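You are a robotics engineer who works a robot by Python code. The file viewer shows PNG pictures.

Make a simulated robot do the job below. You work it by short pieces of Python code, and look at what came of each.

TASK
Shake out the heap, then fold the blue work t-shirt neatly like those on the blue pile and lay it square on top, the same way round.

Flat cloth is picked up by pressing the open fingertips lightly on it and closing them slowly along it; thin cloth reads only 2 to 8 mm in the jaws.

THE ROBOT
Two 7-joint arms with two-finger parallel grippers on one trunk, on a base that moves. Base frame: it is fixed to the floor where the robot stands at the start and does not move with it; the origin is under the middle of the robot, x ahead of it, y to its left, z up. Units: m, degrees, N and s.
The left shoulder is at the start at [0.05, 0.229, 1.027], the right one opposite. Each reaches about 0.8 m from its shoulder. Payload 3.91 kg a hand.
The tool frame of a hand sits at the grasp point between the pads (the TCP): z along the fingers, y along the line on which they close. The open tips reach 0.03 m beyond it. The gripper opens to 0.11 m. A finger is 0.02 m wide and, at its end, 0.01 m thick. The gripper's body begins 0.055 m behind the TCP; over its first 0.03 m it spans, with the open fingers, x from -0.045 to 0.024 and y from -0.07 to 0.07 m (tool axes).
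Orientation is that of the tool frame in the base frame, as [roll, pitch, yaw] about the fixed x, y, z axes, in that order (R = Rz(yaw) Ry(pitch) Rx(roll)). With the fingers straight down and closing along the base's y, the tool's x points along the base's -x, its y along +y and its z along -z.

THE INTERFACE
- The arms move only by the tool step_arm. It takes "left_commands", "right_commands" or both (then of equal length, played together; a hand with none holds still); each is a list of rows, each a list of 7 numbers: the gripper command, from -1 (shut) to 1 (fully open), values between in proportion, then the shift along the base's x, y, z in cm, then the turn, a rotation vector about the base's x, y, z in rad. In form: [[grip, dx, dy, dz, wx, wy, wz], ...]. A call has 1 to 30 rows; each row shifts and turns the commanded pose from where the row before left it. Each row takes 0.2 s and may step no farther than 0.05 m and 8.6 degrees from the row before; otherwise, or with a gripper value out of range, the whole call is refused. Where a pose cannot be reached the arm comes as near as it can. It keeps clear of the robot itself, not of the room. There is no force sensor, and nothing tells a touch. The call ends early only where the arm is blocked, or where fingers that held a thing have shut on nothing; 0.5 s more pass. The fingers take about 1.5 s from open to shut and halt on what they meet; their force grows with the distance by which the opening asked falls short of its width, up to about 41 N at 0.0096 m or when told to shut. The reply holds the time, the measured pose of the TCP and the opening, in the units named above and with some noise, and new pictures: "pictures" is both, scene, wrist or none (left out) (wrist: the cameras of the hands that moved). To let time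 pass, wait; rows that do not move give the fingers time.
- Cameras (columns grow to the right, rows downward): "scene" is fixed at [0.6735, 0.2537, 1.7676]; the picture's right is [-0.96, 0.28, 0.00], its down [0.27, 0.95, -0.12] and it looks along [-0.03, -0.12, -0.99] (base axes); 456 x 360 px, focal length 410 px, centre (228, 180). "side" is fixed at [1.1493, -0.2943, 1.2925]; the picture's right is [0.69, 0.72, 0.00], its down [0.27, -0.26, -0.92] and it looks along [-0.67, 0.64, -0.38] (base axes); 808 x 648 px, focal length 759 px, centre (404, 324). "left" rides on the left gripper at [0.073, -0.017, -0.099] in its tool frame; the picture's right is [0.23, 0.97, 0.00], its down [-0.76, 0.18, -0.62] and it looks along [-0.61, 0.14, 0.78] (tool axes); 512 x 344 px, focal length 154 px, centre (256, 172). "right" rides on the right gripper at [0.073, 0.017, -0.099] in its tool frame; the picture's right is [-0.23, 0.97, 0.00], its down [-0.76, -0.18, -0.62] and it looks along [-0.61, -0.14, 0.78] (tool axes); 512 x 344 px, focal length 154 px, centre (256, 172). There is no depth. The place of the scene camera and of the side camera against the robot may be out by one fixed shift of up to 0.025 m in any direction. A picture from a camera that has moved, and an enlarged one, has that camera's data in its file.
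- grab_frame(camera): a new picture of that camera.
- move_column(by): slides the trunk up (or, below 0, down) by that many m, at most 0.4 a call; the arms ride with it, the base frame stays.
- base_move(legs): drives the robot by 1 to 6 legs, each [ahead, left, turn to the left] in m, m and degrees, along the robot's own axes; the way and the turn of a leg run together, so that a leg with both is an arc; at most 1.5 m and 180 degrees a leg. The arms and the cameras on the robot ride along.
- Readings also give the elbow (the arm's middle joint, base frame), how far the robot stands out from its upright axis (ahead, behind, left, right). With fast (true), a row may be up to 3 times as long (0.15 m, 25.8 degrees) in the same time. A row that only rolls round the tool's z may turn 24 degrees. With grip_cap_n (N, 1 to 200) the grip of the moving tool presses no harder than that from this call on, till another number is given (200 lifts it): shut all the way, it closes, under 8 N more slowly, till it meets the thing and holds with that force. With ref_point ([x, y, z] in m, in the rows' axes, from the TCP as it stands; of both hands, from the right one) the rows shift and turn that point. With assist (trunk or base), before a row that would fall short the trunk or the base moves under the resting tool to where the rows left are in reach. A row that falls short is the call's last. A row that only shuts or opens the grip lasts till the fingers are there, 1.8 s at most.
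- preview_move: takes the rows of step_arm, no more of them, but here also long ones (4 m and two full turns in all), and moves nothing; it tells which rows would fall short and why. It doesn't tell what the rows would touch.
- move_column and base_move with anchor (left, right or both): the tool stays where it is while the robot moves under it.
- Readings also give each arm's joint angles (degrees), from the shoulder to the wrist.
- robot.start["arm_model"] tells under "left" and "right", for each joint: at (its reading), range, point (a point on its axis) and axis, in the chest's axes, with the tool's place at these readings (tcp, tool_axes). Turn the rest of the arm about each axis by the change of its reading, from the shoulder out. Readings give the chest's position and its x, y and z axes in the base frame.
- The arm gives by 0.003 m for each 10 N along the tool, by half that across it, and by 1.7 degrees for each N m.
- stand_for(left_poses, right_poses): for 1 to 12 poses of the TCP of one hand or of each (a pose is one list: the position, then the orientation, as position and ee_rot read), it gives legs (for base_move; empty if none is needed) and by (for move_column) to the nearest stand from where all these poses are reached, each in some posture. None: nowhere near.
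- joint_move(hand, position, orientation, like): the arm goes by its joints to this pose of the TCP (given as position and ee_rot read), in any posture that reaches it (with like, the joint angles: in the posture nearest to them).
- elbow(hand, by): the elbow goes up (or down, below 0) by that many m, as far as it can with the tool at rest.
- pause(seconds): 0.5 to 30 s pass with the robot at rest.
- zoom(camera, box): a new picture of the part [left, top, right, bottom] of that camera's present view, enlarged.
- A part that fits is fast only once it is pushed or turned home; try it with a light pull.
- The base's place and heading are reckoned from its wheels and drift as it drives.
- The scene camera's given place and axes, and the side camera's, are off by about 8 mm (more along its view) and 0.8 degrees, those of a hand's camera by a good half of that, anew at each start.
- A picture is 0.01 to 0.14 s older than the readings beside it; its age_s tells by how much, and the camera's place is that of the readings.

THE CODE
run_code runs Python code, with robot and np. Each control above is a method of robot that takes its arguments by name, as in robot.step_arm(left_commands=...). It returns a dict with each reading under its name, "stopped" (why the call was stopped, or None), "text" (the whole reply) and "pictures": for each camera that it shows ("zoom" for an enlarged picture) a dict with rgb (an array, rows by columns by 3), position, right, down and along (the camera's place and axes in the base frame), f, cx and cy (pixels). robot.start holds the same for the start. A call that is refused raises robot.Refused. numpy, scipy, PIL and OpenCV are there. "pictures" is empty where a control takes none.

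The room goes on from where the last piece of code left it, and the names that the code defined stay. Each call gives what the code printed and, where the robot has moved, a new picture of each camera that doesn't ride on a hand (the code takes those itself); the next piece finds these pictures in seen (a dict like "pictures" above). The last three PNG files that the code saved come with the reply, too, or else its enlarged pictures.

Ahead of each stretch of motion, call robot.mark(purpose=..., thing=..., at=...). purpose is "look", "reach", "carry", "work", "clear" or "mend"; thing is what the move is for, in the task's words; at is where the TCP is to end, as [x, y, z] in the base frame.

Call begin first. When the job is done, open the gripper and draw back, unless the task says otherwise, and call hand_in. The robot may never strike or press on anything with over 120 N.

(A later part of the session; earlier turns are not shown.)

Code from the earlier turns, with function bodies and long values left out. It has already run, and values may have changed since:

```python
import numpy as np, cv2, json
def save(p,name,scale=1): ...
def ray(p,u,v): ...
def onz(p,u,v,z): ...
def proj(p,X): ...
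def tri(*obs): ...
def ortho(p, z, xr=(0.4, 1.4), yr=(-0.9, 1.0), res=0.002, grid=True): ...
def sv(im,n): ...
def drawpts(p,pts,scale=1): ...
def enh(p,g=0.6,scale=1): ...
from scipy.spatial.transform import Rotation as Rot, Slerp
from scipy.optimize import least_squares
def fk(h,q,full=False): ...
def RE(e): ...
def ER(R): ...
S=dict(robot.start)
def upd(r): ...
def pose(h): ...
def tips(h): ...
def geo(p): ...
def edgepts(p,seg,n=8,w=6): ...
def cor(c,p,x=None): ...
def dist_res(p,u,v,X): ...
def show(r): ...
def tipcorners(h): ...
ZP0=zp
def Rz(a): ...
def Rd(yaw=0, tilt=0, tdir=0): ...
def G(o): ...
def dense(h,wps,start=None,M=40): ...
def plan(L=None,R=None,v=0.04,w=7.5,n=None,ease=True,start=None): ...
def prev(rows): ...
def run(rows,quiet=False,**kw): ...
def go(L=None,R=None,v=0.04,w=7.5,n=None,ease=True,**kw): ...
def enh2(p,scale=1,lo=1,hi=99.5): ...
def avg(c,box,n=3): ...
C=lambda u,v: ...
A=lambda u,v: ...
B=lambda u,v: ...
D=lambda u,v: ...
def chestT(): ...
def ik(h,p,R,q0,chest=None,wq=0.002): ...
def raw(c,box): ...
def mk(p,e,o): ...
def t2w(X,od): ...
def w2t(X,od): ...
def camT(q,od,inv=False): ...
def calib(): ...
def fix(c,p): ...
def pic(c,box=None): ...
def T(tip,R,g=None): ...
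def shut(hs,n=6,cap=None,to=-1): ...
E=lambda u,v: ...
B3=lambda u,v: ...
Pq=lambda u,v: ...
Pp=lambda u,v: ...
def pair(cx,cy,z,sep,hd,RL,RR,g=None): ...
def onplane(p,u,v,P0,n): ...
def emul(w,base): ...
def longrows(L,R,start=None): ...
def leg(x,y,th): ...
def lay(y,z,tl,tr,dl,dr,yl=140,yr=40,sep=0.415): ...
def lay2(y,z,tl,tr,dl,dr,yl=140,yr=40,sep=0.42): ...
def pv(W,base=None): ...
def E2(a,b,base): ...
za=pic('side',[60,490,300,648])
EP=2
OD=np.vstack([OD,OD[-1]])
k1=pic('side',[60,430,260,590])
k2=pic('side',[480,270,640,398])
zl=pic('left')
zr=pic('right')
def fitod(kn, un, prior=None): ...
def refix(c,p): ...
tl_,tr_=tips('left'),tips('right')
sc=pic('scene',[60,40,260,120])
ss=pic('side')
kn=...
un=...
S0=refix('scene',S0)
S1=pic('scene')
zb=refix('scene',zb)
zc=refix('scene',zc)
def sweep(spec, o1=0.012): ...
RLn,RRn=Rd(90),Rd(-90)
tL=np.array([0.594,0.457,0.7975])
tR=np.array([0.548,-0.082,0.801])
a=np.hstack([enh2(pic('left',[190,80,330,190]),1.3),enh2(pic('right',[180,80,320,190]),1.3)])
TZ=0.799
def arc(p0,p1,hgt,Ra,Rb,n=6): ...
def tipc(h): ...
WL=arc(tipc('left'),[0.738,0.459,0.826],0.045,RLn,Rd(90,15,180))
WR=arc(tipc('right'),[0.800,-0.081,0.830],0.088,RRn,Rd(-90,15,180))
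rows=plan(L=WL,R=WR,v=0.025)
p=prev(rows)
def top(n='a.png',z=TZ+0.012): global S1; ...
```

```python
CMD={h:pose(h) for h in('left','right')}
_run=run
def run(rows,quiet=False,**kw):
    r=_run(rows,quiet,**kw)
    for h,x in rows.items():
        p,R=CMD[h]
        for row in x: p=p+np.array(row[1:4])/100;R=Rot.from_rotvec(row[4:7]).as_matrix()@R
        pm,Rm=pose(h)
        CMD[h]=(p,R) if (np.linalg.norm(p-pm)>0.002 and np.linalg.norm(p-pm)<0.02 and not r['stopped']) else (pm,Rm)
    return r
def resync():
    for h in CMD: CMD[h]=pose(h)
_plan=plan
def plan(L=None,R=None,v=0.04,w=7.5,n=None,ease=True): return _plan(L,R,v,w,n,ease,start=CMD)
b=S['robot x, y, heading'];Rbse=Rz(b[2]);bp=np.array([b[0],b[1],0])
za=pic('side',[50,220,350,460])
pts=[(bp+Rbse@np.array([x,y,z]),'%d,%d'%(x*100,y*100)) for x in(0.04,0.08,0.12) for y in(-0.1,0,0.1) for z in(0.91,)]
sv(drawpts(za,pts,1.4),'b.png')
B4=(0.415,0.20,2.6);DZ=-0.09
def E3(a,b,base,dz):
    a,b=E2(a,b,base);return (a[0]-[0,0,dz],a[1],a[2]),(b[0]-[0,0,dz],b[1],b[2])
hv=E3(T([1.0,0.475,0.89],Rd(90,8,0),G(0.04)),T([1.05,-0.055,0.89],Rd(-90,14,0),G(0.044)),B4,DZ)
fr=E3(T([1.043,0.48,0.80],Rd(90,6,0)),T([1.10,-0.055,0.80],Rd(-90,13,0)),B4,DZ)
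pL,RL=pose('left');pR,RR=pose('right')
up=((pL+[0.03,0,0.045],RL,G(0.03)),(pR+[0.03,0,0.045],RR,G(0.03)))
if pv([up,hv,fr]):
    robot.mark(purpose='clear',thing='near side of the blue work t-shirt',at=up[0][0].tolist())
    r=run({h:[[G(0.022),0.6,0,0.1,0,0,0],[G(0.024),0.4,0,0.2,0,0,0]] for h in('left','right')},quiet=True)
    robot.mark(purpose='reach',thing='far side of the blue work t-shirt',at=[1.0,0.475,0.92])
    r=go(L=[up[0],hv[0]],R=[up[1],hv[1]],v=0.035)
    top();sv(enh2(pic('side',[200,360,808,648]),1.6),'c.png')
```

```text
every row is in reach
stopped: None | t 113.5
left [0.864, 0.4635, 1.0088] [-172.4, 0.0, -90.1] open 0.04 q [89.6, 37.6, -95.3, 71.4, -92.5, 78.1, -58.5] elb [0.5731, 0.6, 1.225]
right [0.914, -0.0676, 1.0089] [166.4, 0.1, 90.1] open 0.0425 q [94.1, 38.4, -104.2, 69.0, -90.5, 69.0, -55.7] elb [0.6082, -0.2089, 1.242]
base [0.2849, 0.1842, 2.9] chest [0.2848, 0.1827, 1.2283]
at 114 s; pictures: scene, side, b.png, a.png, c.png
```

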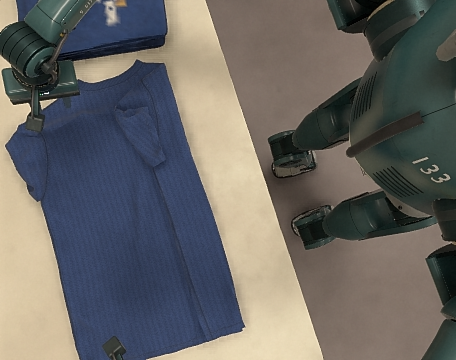

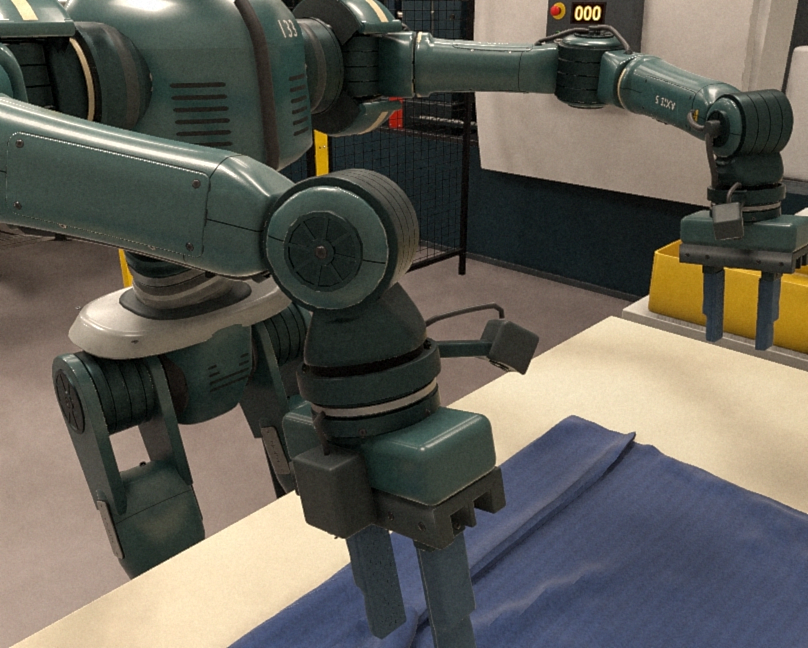

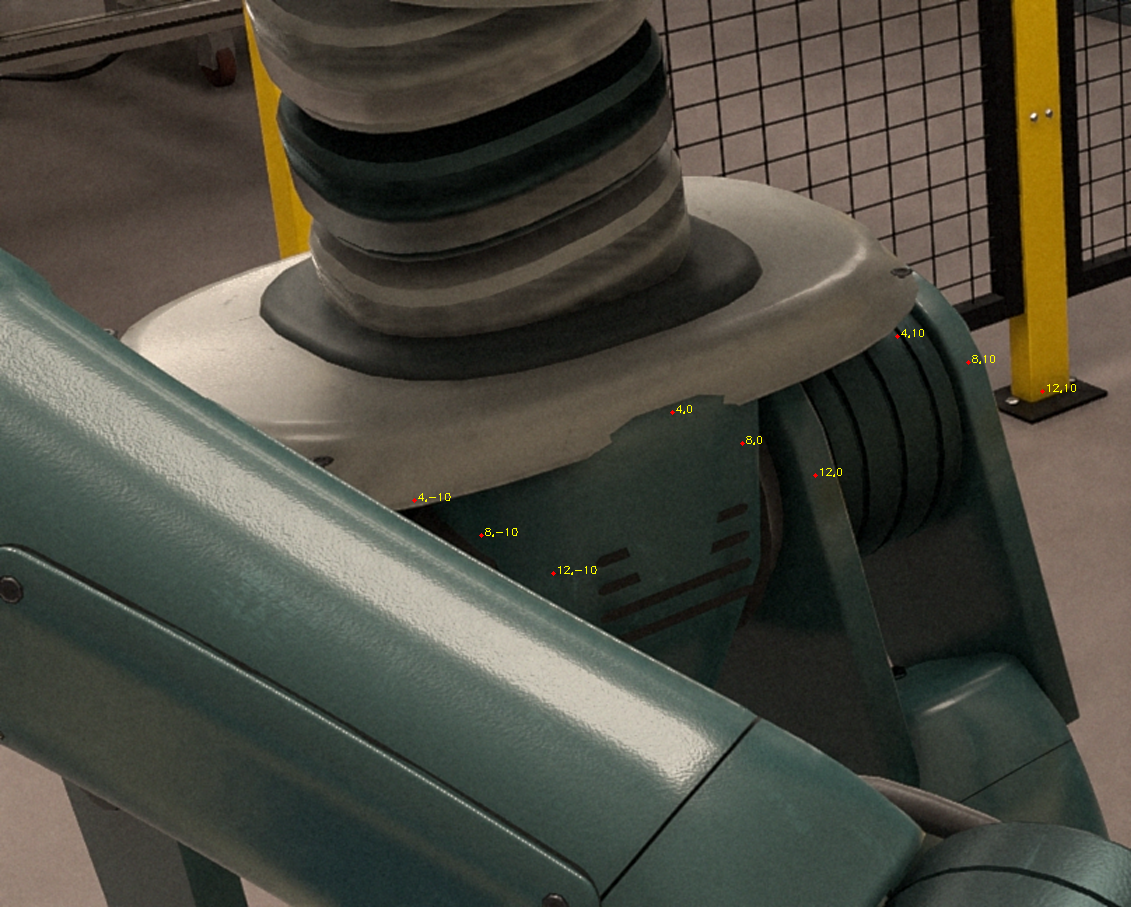

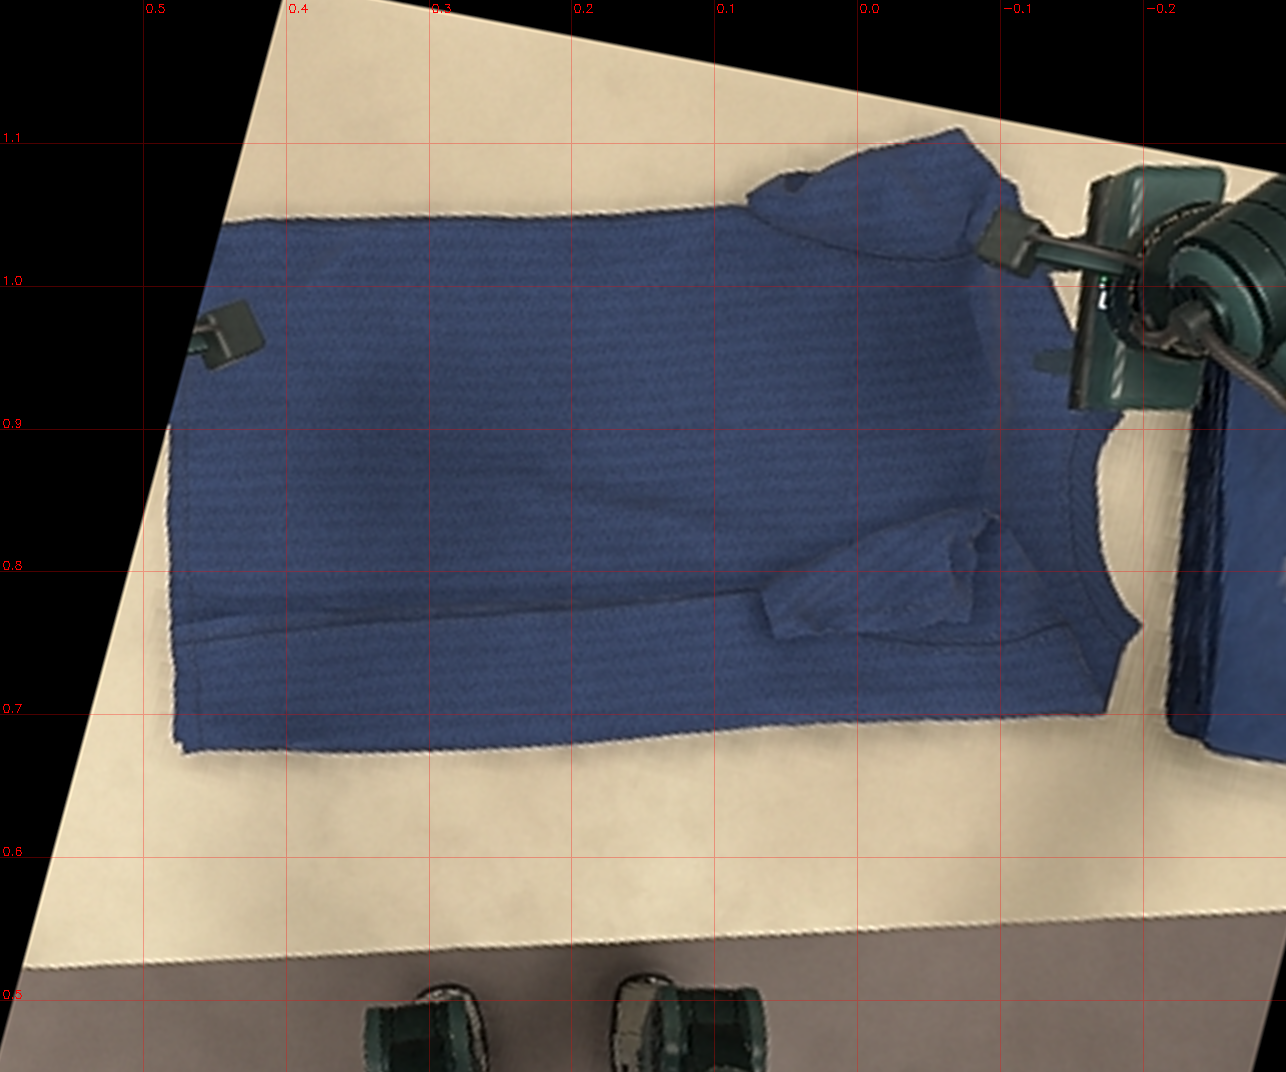

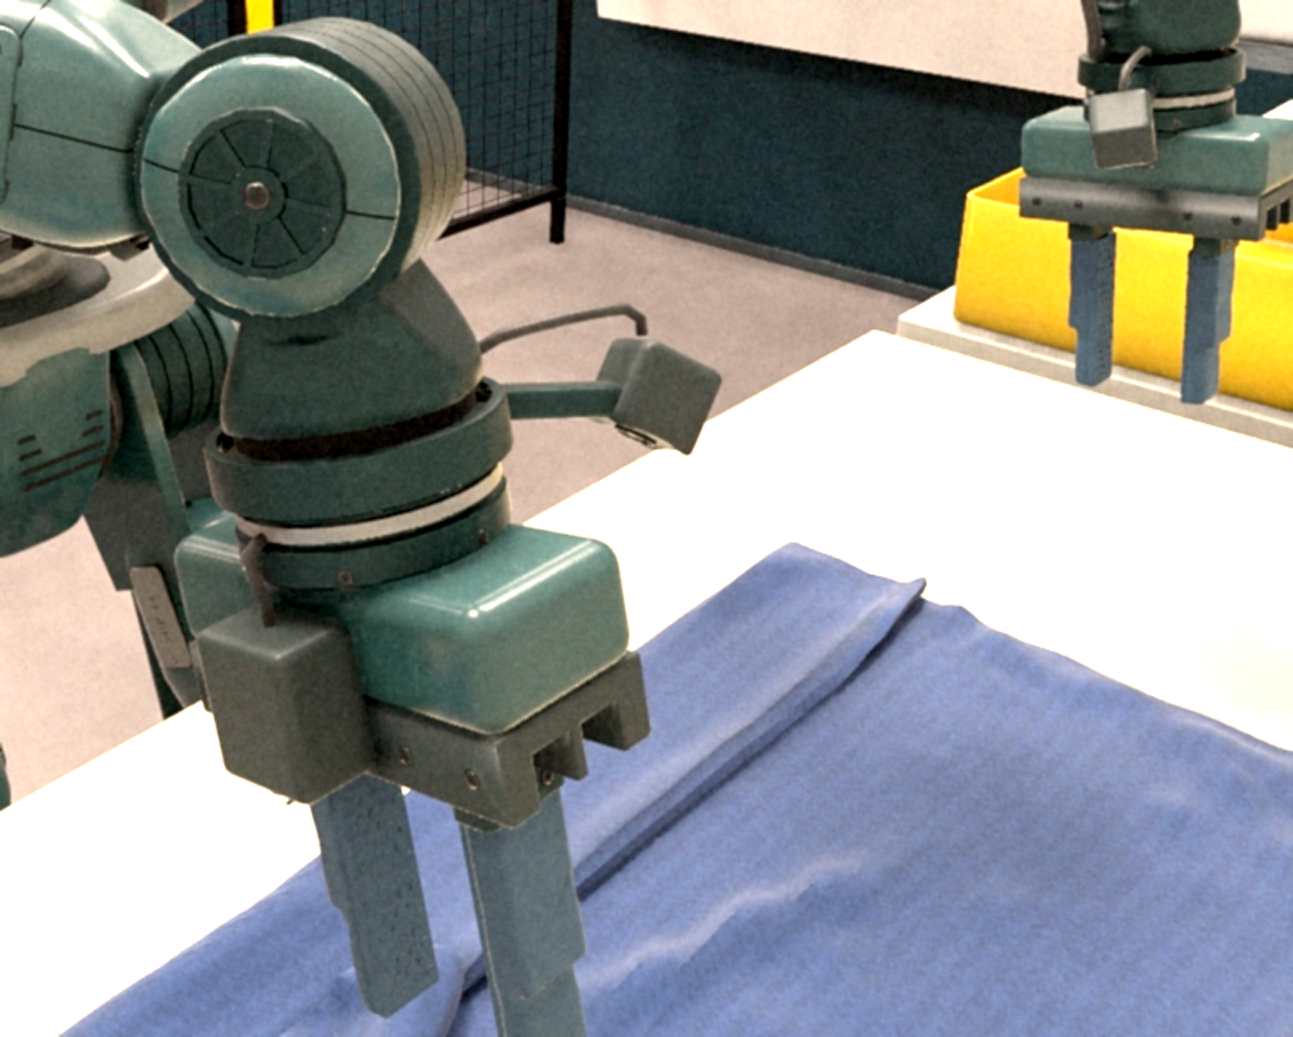

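```python
B4=(0.425,0.20,2.6)
r=upd(robot.base_move(legs=[leg(*B4)]));show(r)
r=upd(robot.move_column(by=DZ));show(r);resync()
EP=3;OD=np.vstack([OD,OD[-1]])
zl=pic('left',[100,20,400,220]);zr=pic('right',[100,20,400,220]);sv(enh2(zl,2.2),'b.png');sv(enh2(zr,2.2),'c.png')
top()
```

```text
stopped: None | t 115.1
left [1.0019, 0.4752, 1.0083] [-172.2, 0.1, -90.4] open 0.04 q [89.6, 37.8, -95.3, 71.8, -92.7, 77.9, -58.3] elb [0.71, 0.614, 1.2251]
right [1.0487, -0.0558, 1.0085] [166.5, 0.1, 89.8] open 0.0425 q [94.1, 38.4, -104.2, 69.0, -90.5, 69.0, -55.7] elb [0.7419, -0.1952, 1.2419]
base [0.4209, 0.199, 2.5] chest [0.4213, 0.198, 1.2283]
stopped: None | t 116.7
left [1.002, 0.4755, 0.9192] [-172.2, 0.1, -90.4] open 0.04 q [90.1, 37.8, -96.0, 71.8, -92.3, 77.8, -58.3] elb [0.711, 0.614, 1.1361]
right [1.0488, -0.0561, 0.92] [166.4, 0.1, 89.8] open 0.0425 q [94.0, 38.5, -103.6, 69.0, -90.8, 69.4, -55.8] elb [0.7418, -0.1959, 1.1499]
base [0.4214, 0.199, 2.5] chest [0.421, 0.1977, 1.1376]
at 117 s; pictures: scene, side, b.png, c.png, a.png
```

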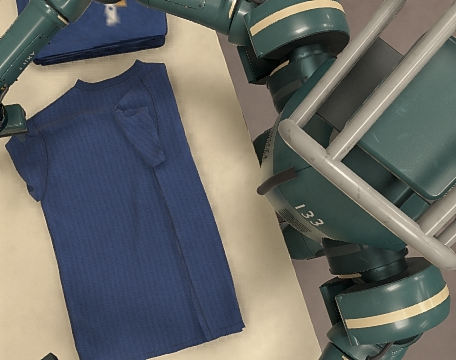

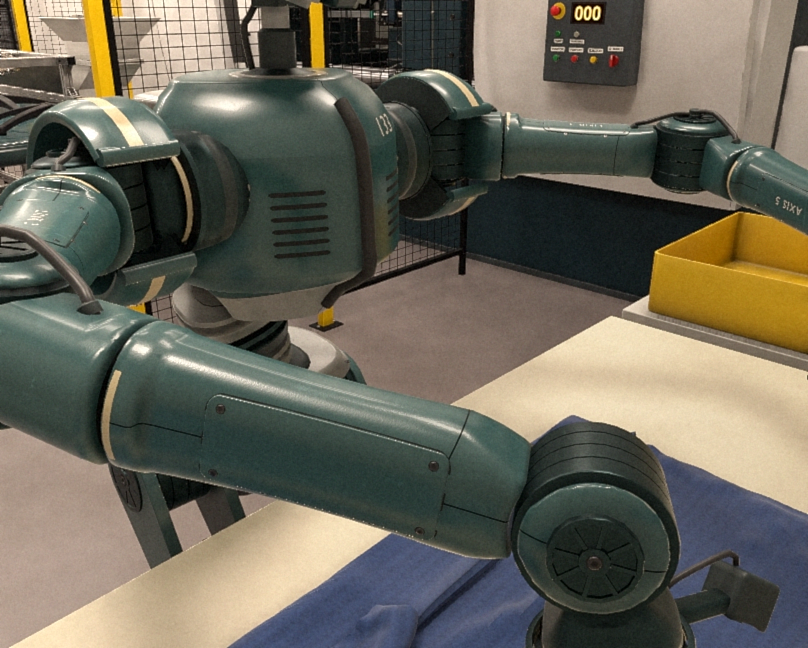

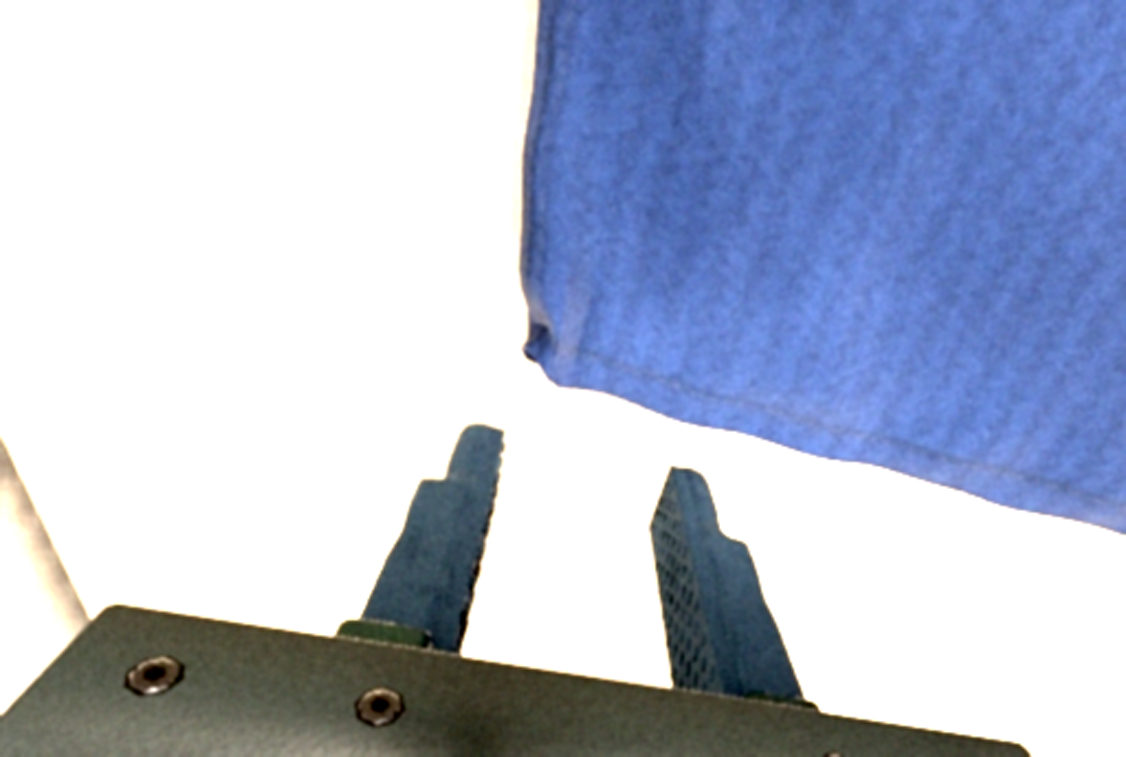

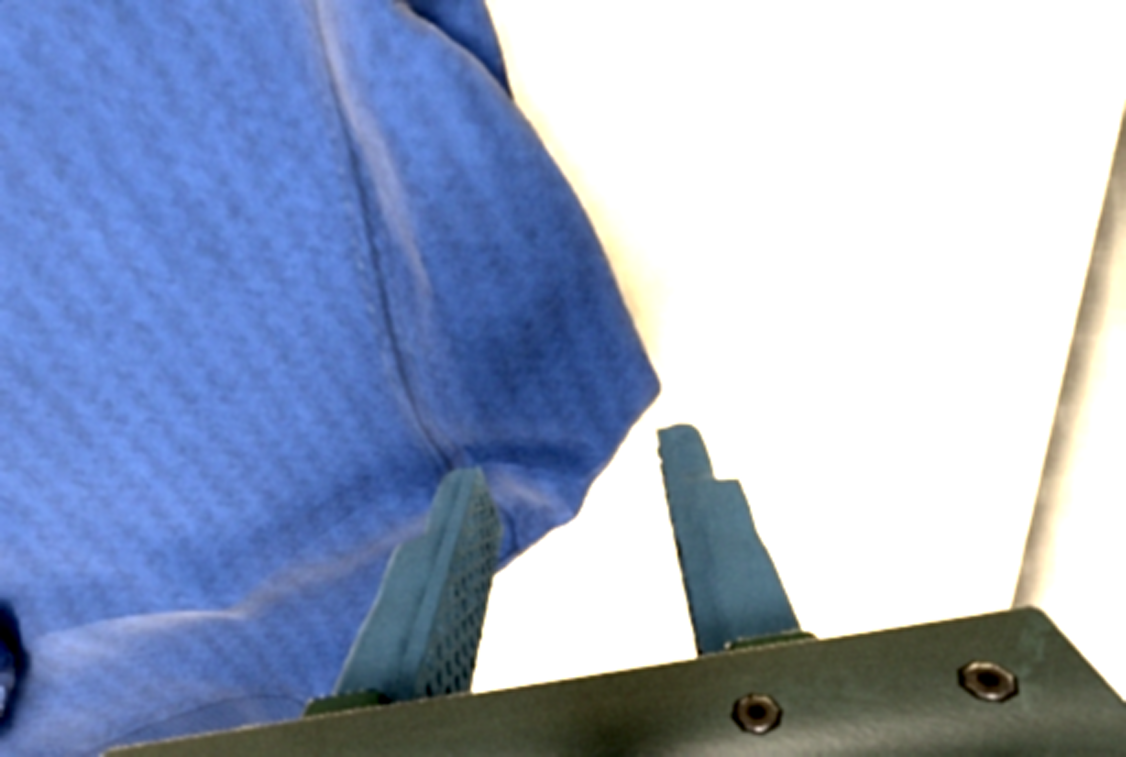

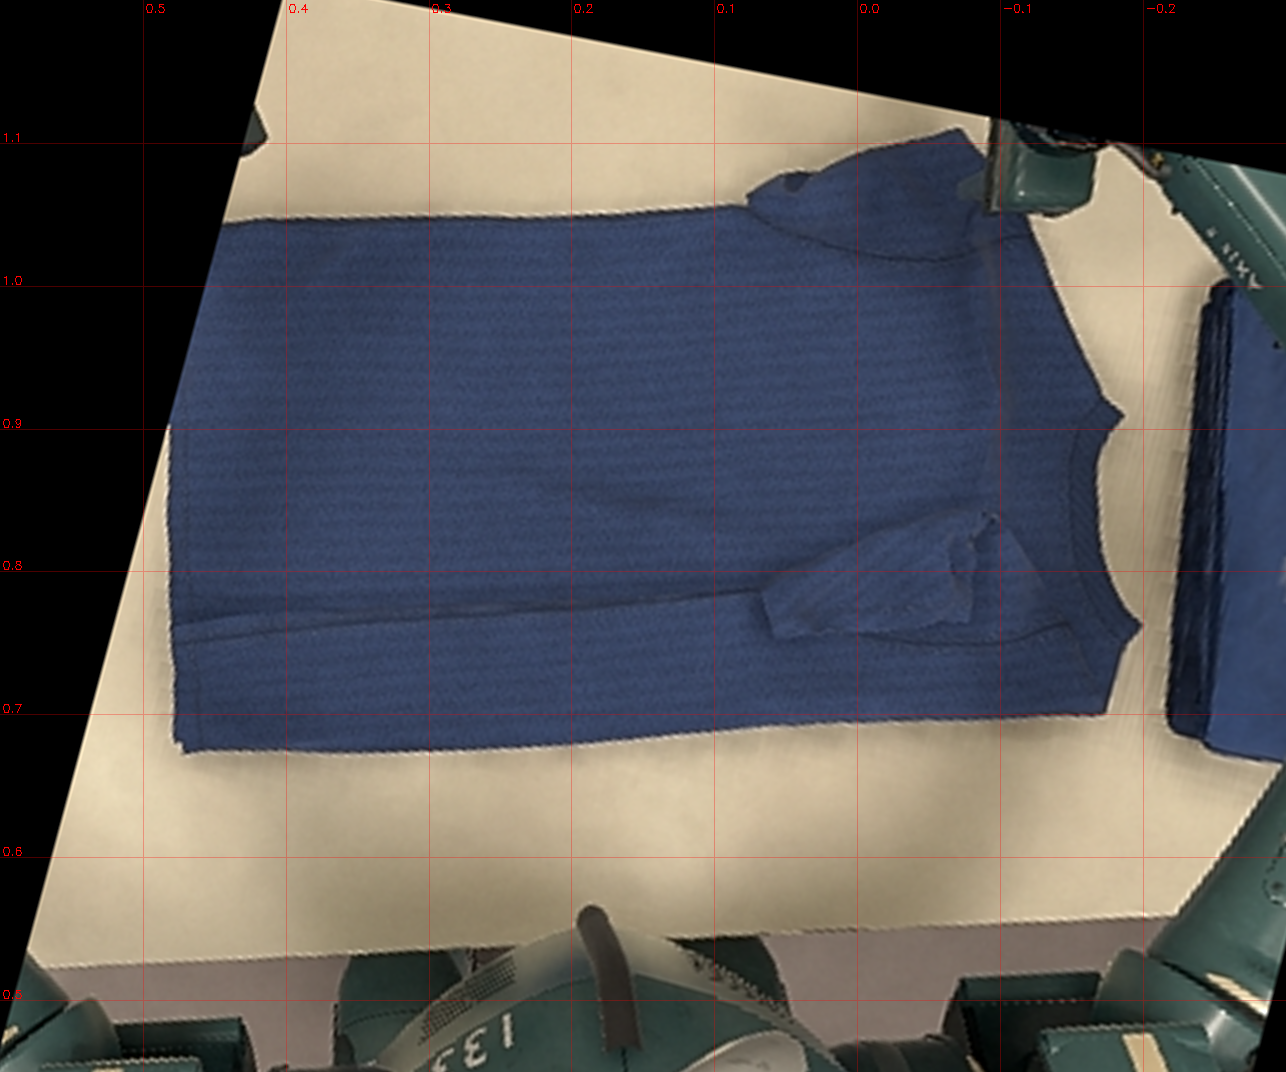

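```python
zl2=pic('left');zr2=pic('right')
L_=lambda u,v,z:onz(zl,u/2.2,v/2.2,z);R_=lambda u,v,z:onz(zr,u/2.2,v/2.2,z)
for z in(0.803,0.812):
    print(z,'L corner',L_(527,352,z),L_(557,385,z),'edge',L_(521,260,z),L_(538,20,z),'hem',L_(830,457,z))
    print(z,'R corner',R_(660,387,z),'edge',R_(615,280,z),R_(560,170,z),R_(513,98,z),'top',R_(578,513,z))
un=[[('scene',zc['raw'],(758-730)/1.6,212/1.6),('right',zr['raw'],660/2.2,387/2.2)],
    [('scene',zc['raw'],(830-730)/1.6,105/1.6),('right',zr['raw'],578/2.2,513/2.2)],
    [('scene',zc['raw'],(870-730)/1.6,412/1.6),('right',zr['raw'],513/2.2,98/2.2)]]
for X in fitod([],un): print(X)
Pp=lambda u,v,z=0.856:t2w(onz(ZP0,u/2.5,v/2.5,z),OD[1])
print('pile (world): left edge',Pp(460,160),Pp(700,430),Pp(977,722))
print('right edge',Pp(0,410),Pp(150,517),Pp(300,620),Pp(490,750));print('near edge',Pp(400,138),Pp(200,143),Pp(0,160))
print('collar',Pp(925,747,0.845),Pp(680,767,0.845))
sv(enh2(zl2,2),'b.png');sv(enh2(zr2,2),'c.png')
```

```text
0.803 L corner [1.0401 0.4745 0.803 ] [1.0267 0.4836 0.803 ] edge [1.0471 0.4449 0.803 ] [1.0517 0.385  0.803 ] hem [0.9176 0.4825 0.803 ]
0.803 R corner [ 1.107  -0.0767  0.803 ] edge [ 1.097  -0.0336  0.803 ] [1.0862 0.0022 0.803 ] [1.0771 0.0224 0.803 ] top [ 1.061  -0.1204  0.803 ]
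0.812 L corner [1.0386 0.4715 0.812 ] [1.0258 0.4802 0.812 ] edge [1.0453 0.4431 0.812 ] [1.0497 0.3857 0.812 ] hem [0.9212 0.4791 0.812 ]
0.812 R corner [ 1.1044 -0.0729  0.812 ] edge [ 1.0948 -0.0316  0.812 ] [1.0844 0.0027 0.812 ] [1.0757 0.0221 0.812 ] top [ 1.0603 -0.1148  0.812 ]
od [0.0093 0.0088 0.0015] cost 0.15
[ 1.11   -0.0811  0.7927]
[ 1.0603 -0.1148  0.8118]
[1.0784 0.0227 0.7947]
pile (world): left edge [ 0.6858 -0.21    0.856 ] [ 0.8008 -0.224   0.856 ] [ 0.9907 -0.2382  0.856 ]
right edge [ 0.744 -0.491  0.856] [ 0.8016 -0.4968  0.856 ] [ 0.8673 -0.5007  0.856 ] [ 0.9684 -0.5065  0.856 ]
near edge [ 0.6758 -0.2224  0.856 ] [ 0.6657 -0.29    0.856 ] [ 0.659  -0.3633  0.856 ]
collar [ 1.0175 -0.2964  0.845 ] [ 1.0108 -0.4421  0.845 ]
at 117 s; pictures: b.png, c.png
```

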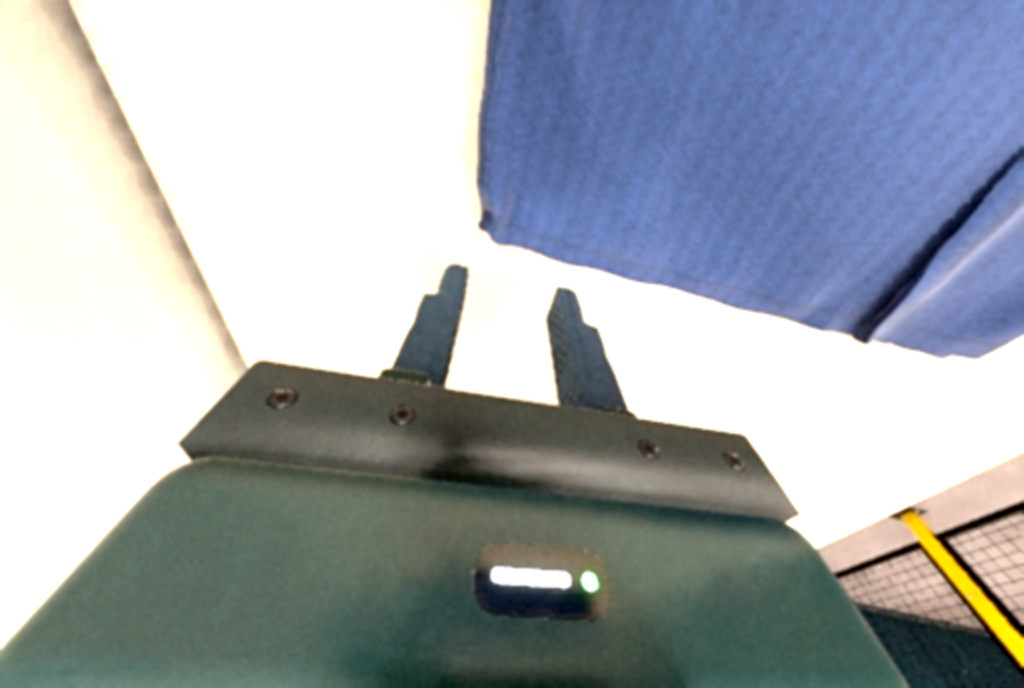

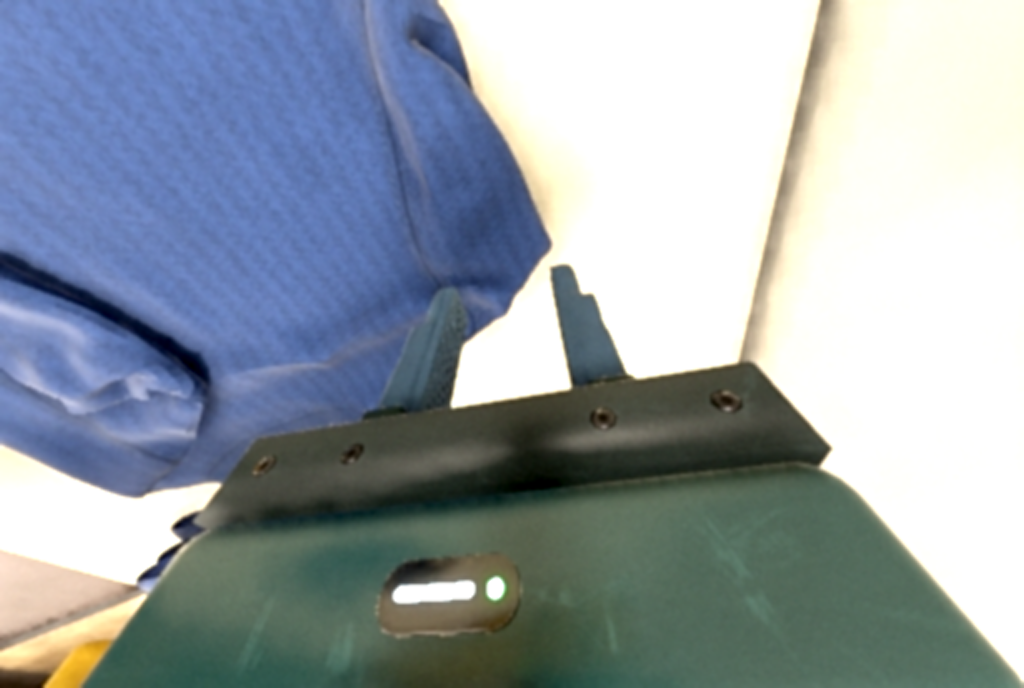

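```python
OD[3]=OD[2]+[0.004,0.001,0]
RLf,RRf=Rd(90,3,0),Rd(-90,9,0)
tL=np.array([1.040,0.459,0.800]);tR=np.array([1.097,-0.058,0.8035])
robot.mark(purpose='reach',thing='far side of the blue work t-shirt: hem corner and sleeve',at=T(tL,RLf)[0].tolist())
rows=plan(L=[T(tL+[-0.003,0,0.04],RLf,G(0.04)),T(tL,RLf,G(0.04))],R=[T(tR+[-0.003,0,0.04],RRf,G(0.043)),T(tR,RRf,G(0.043))],v=0.022)
p=prev(rows)
if 'every row' in p['text']:
    r=run(rows)
    a=np.hstack([enh2(pic('left',[190,80,330,190]),1.3),enh2(pic('right',[180,80,320,190]),1.3)]);sv(a,'a.png')
    r=run(sweep({'left':(0.04,RLf[:,1]),'right':(0.043,-RRf[:,1])}))
    a=np.hstack([enh2(pic('left',[190,80,330,190]),1.3),enh2(pic('right',[180,80,320,190]),1.3)]);sv(a,'b.png')
    print(CMD['left'][0],CMD['right'][0])
```

```text
every row is in reach
stopped: None | t 118.2
left [1.0381, 0.4581, 0.8347] [-177.0, 0.1, -89.8] open 0.04 q [80.9, 22.3, -96.1, 44.5, -90.2, 74.5, -69.4] elb [0.747, 0.5398, 1.0889]
right [1.0915, -0.0582, 0.8344] [171.2, -0.1, 89.8] open 0.0425 q [81.8, 21.8, -100.9, 34.3, -85.0, 67.4, -74.3] elb [0.776, -0.1131, 1.0919]
base [0.4214, 0.199, 2.5] chest [0.4199, 0.1978, 1.138]
stopped: None | t 119.5
left [1.022, 0.4574, 0.834] [-176.4, -0.1, -89.9] open 0.0037 q [81.2, 26.9, -96.7, 53.8, -91.5, 73.5, -64.6] elb [0.7382, 0.563, 1.0919]
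right [1.0728, -0.0578, 0.8311] [170.9, 0.0, 89.9] open 0.0019 q [82.8, 27.7, -102.4, 46.6, -87.4, 65.7, -67.5] elb [0.767, -0.1439, 1.0979]
base [0.4249, 0.1971, 2.5] chest [0.4203, 0.1978, 1.1377]
[1.0205 0.459  0.829 ] [ 1.0728 -0.0578  0.8311]
at 119 s; pictures: scene, side, a.png, b.png
```

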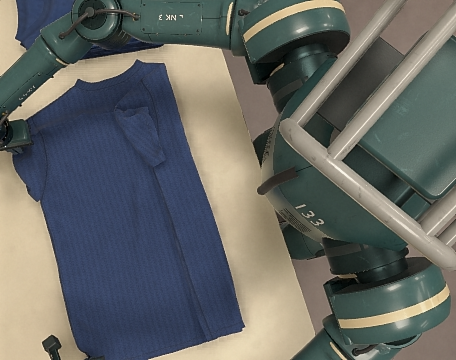

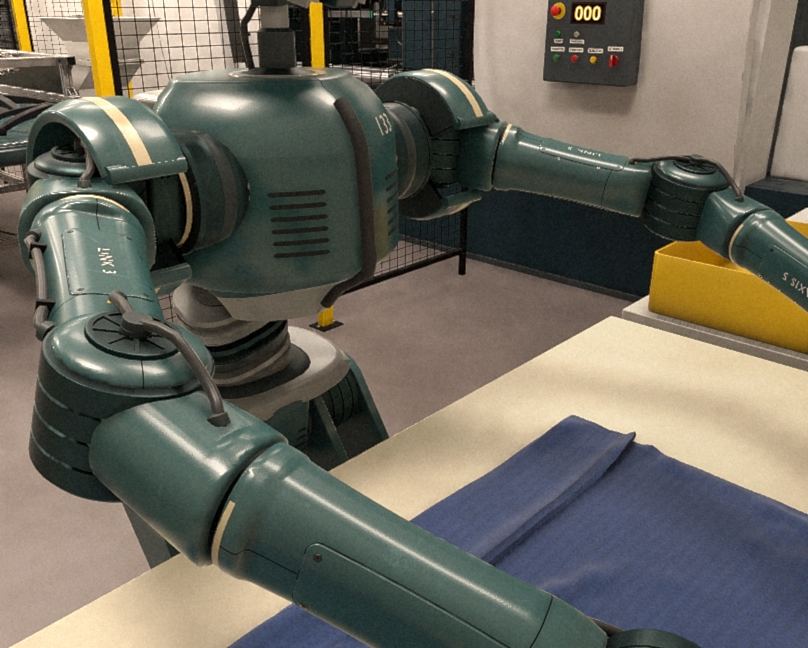

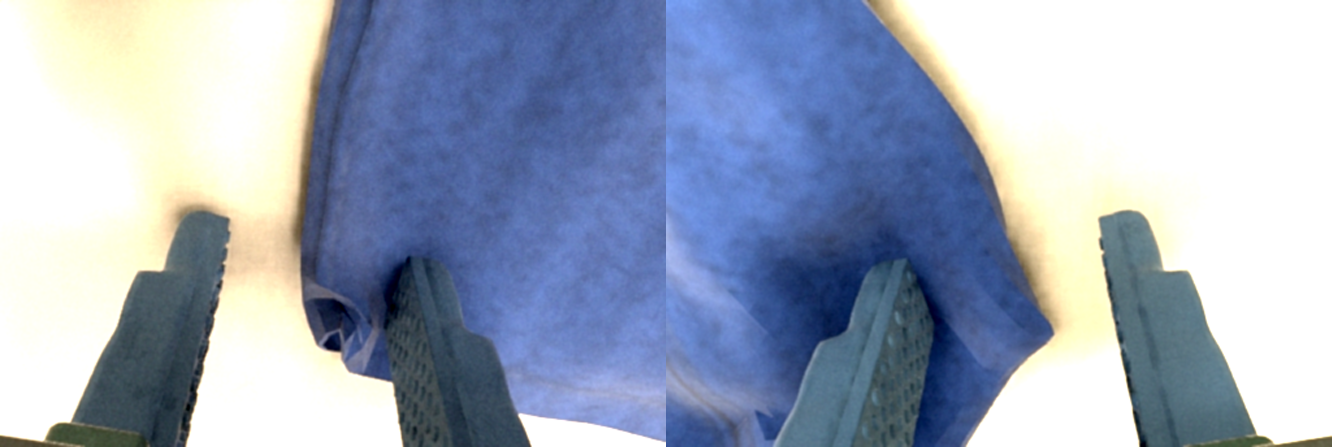

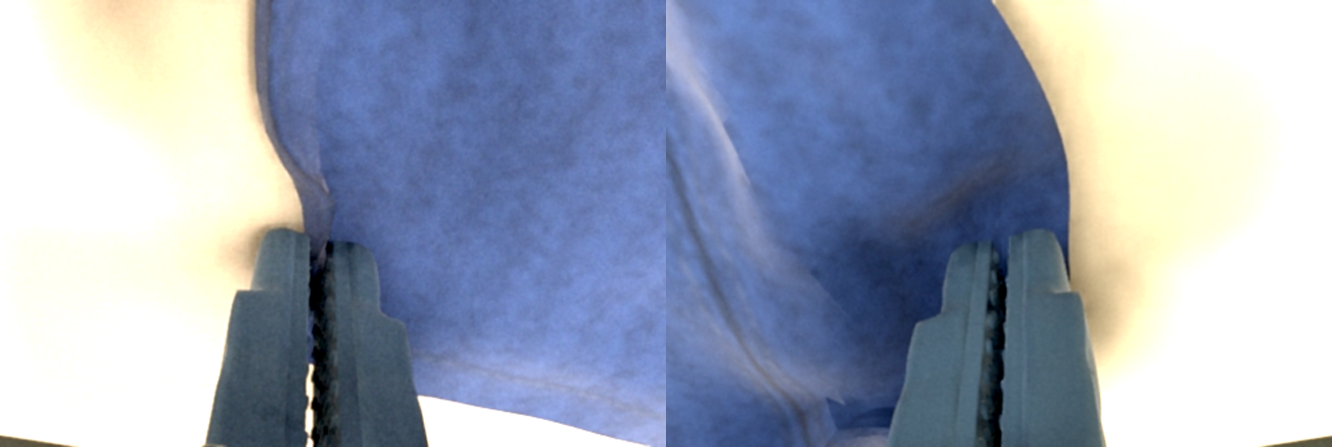

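```python
z=avg('right',[210,105,296,163]);sv(enh2(z,2.4),'a.png')
z=avg('scene',[0,115,76,205]);sv(enh2(z,2.4),'b.png')
```

```text
at 119 s; pictures: a.png, b.png
```

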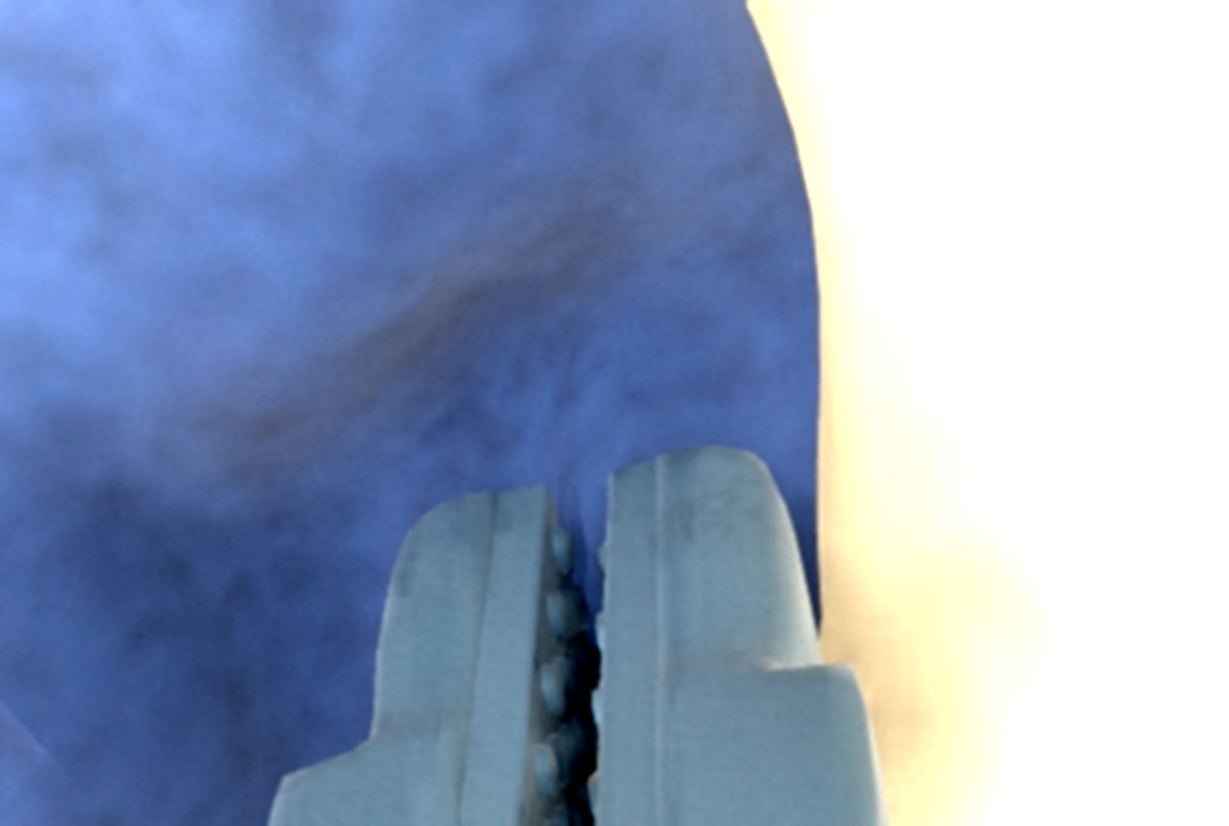

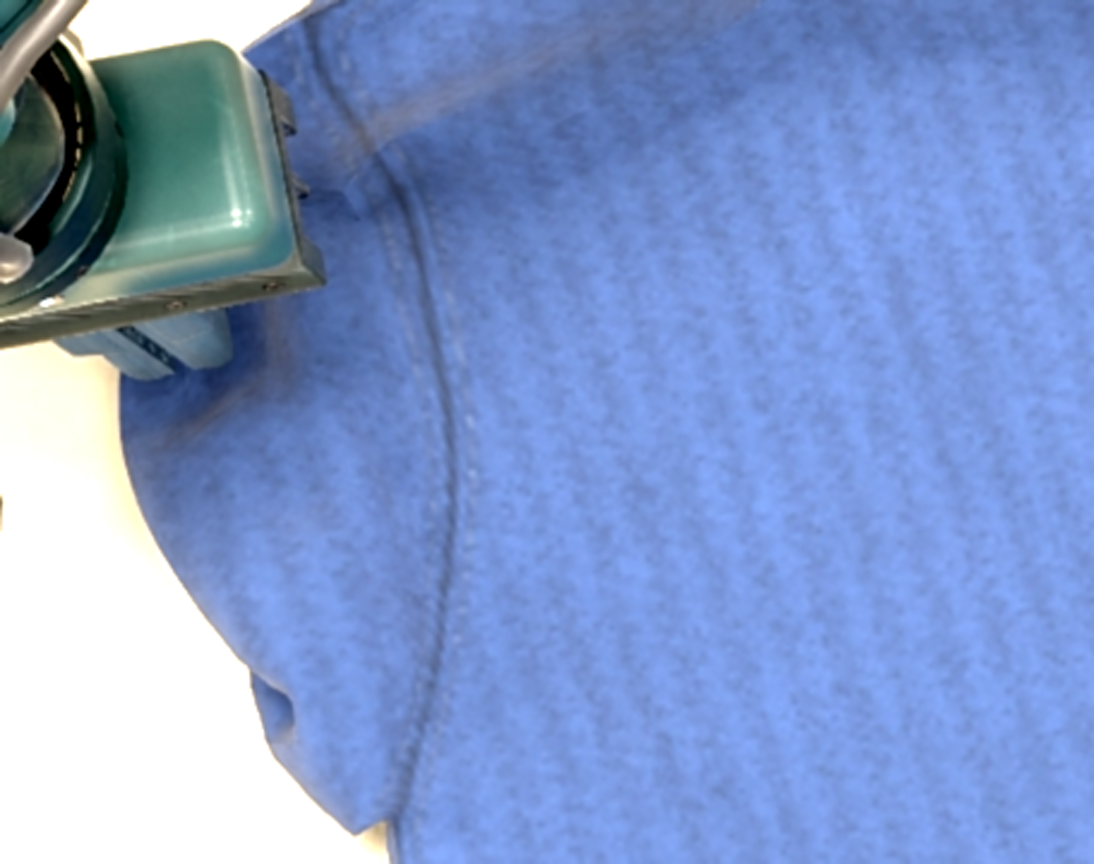

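```python
WL=arc(tipc('left'),[0.869,0.459,0.822],0.053,RLf,Rd(90,30,0),n=8);WR=arc(tipc('right'),[0.880,-0.059,0.830],0.072,RRf,Rd(-90,30,0),n=8)
robot.mark(purpose='work',thing='blue work t-shirt: fold the far side onto the back',at=WL[-1][0].tolist())
r=go(L=WL[:3],R=WR[:3],v=0.025,ease=False)
top();sv(np.vstack([enh2(pic('left'),1.6),enh2(pic('right'),1.6)]),'c.png')
```

```text
stopped: None | t 120.9
left [0.9695, 0.4574, 0.8877] [-166.7, -0.3, -90.0] open 0.0037 q [87.0, 43.6, -97.6, 87.1, -100.8, 70.2, -46.3] elb [0.6899, 0.6378, 1.1241]
right [1.0074, -0.0578, 0.904] [163.2, 0.0, 90.0] open 0.0019 q [94.0, 46.8, -105.8, 85.4, -98.0, 64.9, -46.0] elb [0.7152, -0.2319, 1.1499]
base [0.4248, 0.1971, 2.5] chest [0.4212, 0.1982, 1.1396]
at 121 s; pictures: scene, side, a.png, c.png
```

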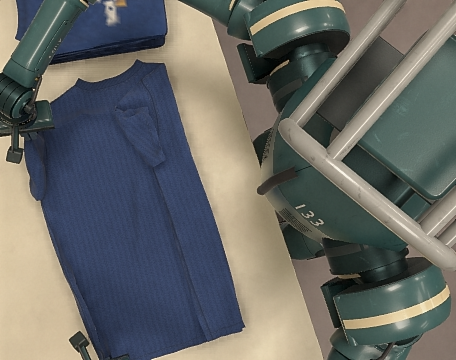

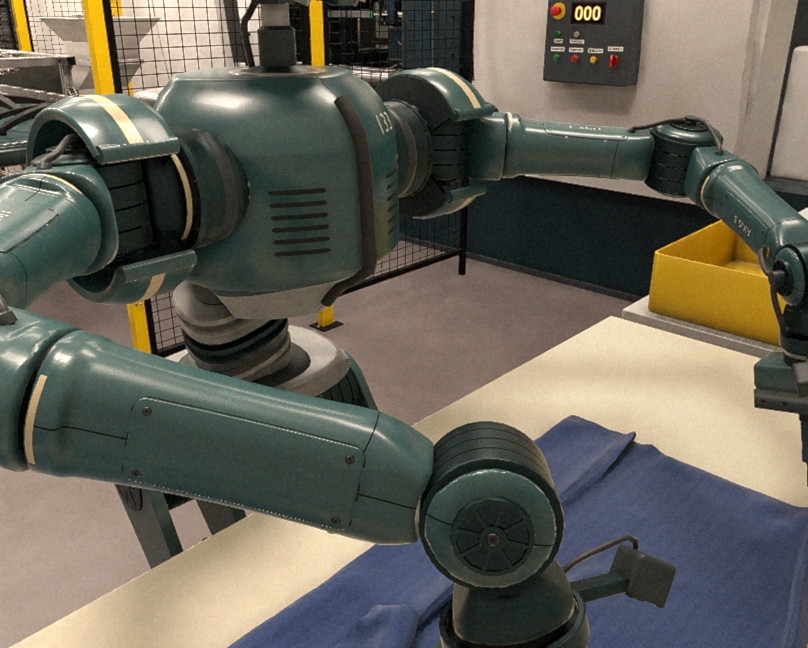

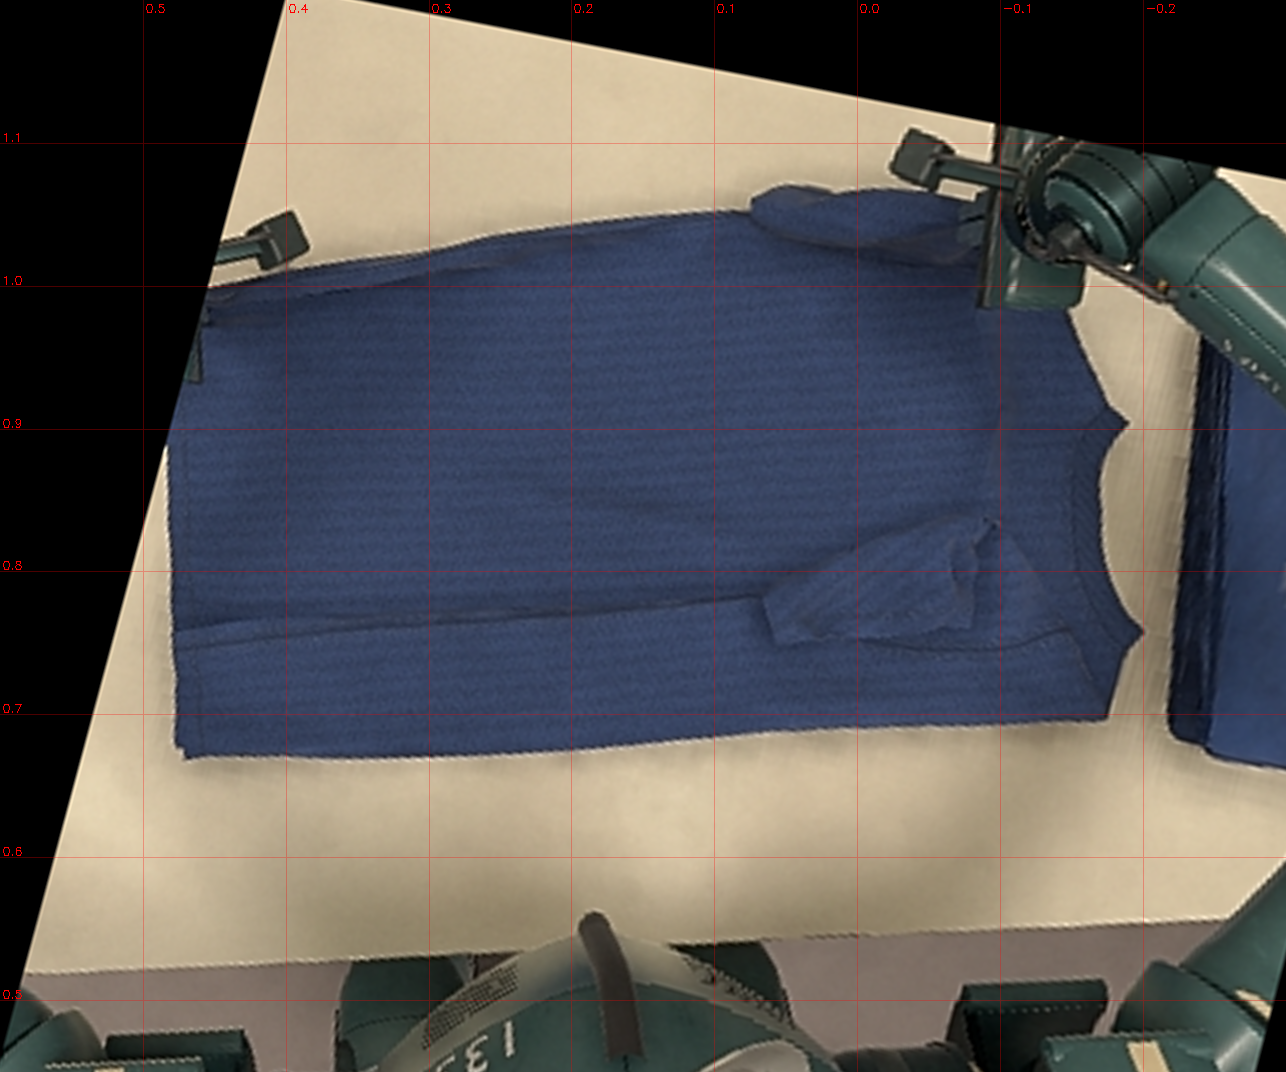

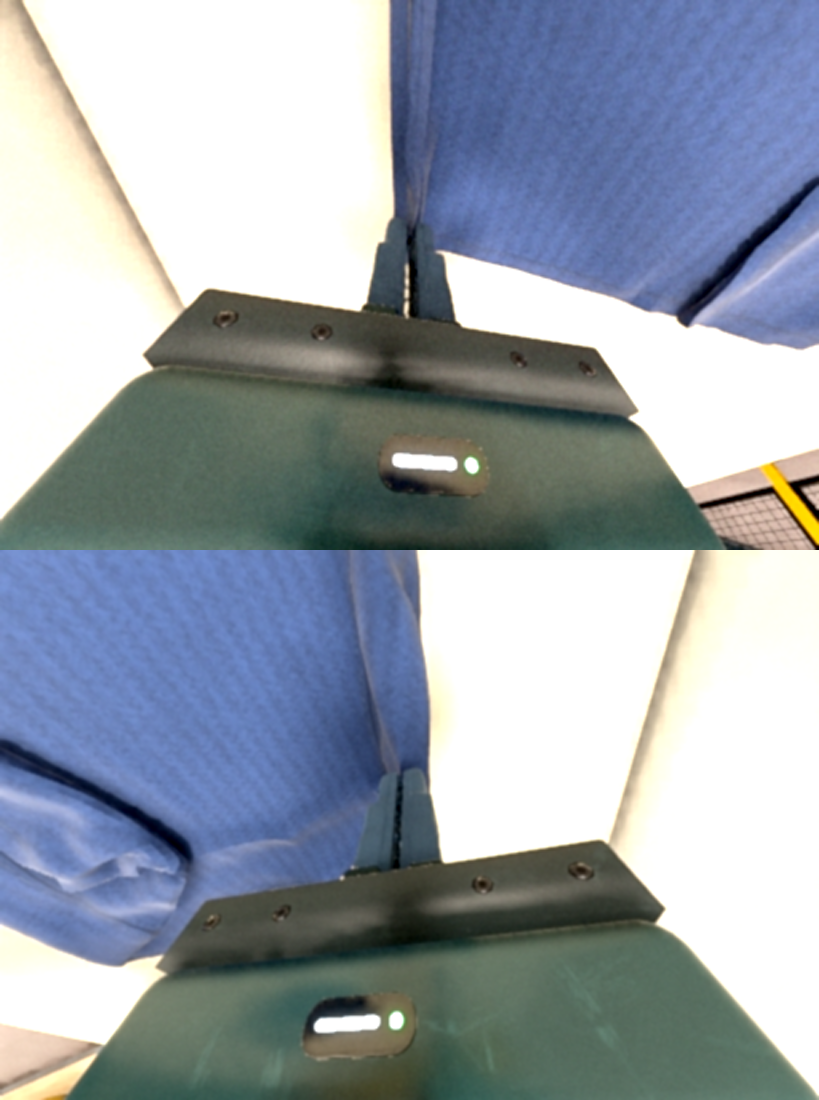

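```python
r=go(L=WL[3:],R=WR[3:],v=0.025)
top();sv(np.vstack([enh2(pic('left'),1.6),enh2(pic('right'),1.6)]),'c.png')
```

```text
stopped: None | t 123.4
left [0.8541, 0.4592, 0.8481] [-150.1, 0.2, -90.1] open 0.0037 q [78.2, 62.6, -102.8, 123.3, -137.7, 62.2, -17.2] elb [0.6061, 0.7011, 1.1019]
right [0.8657, -0.0593, 0.8554] [150.3, 0.0, 90.2] open 0.0019 q [88.5, 67.2, -113.7, 125.4, -136.5, 59.7, -13.4] elb [0.6289, -0.301, 1.1271]
base [0.4248, 0.1971, 2.5] chest [0.421, 0.198, 1.1391]
at 124 s; pictures: scene, side, a.png, c.png
```

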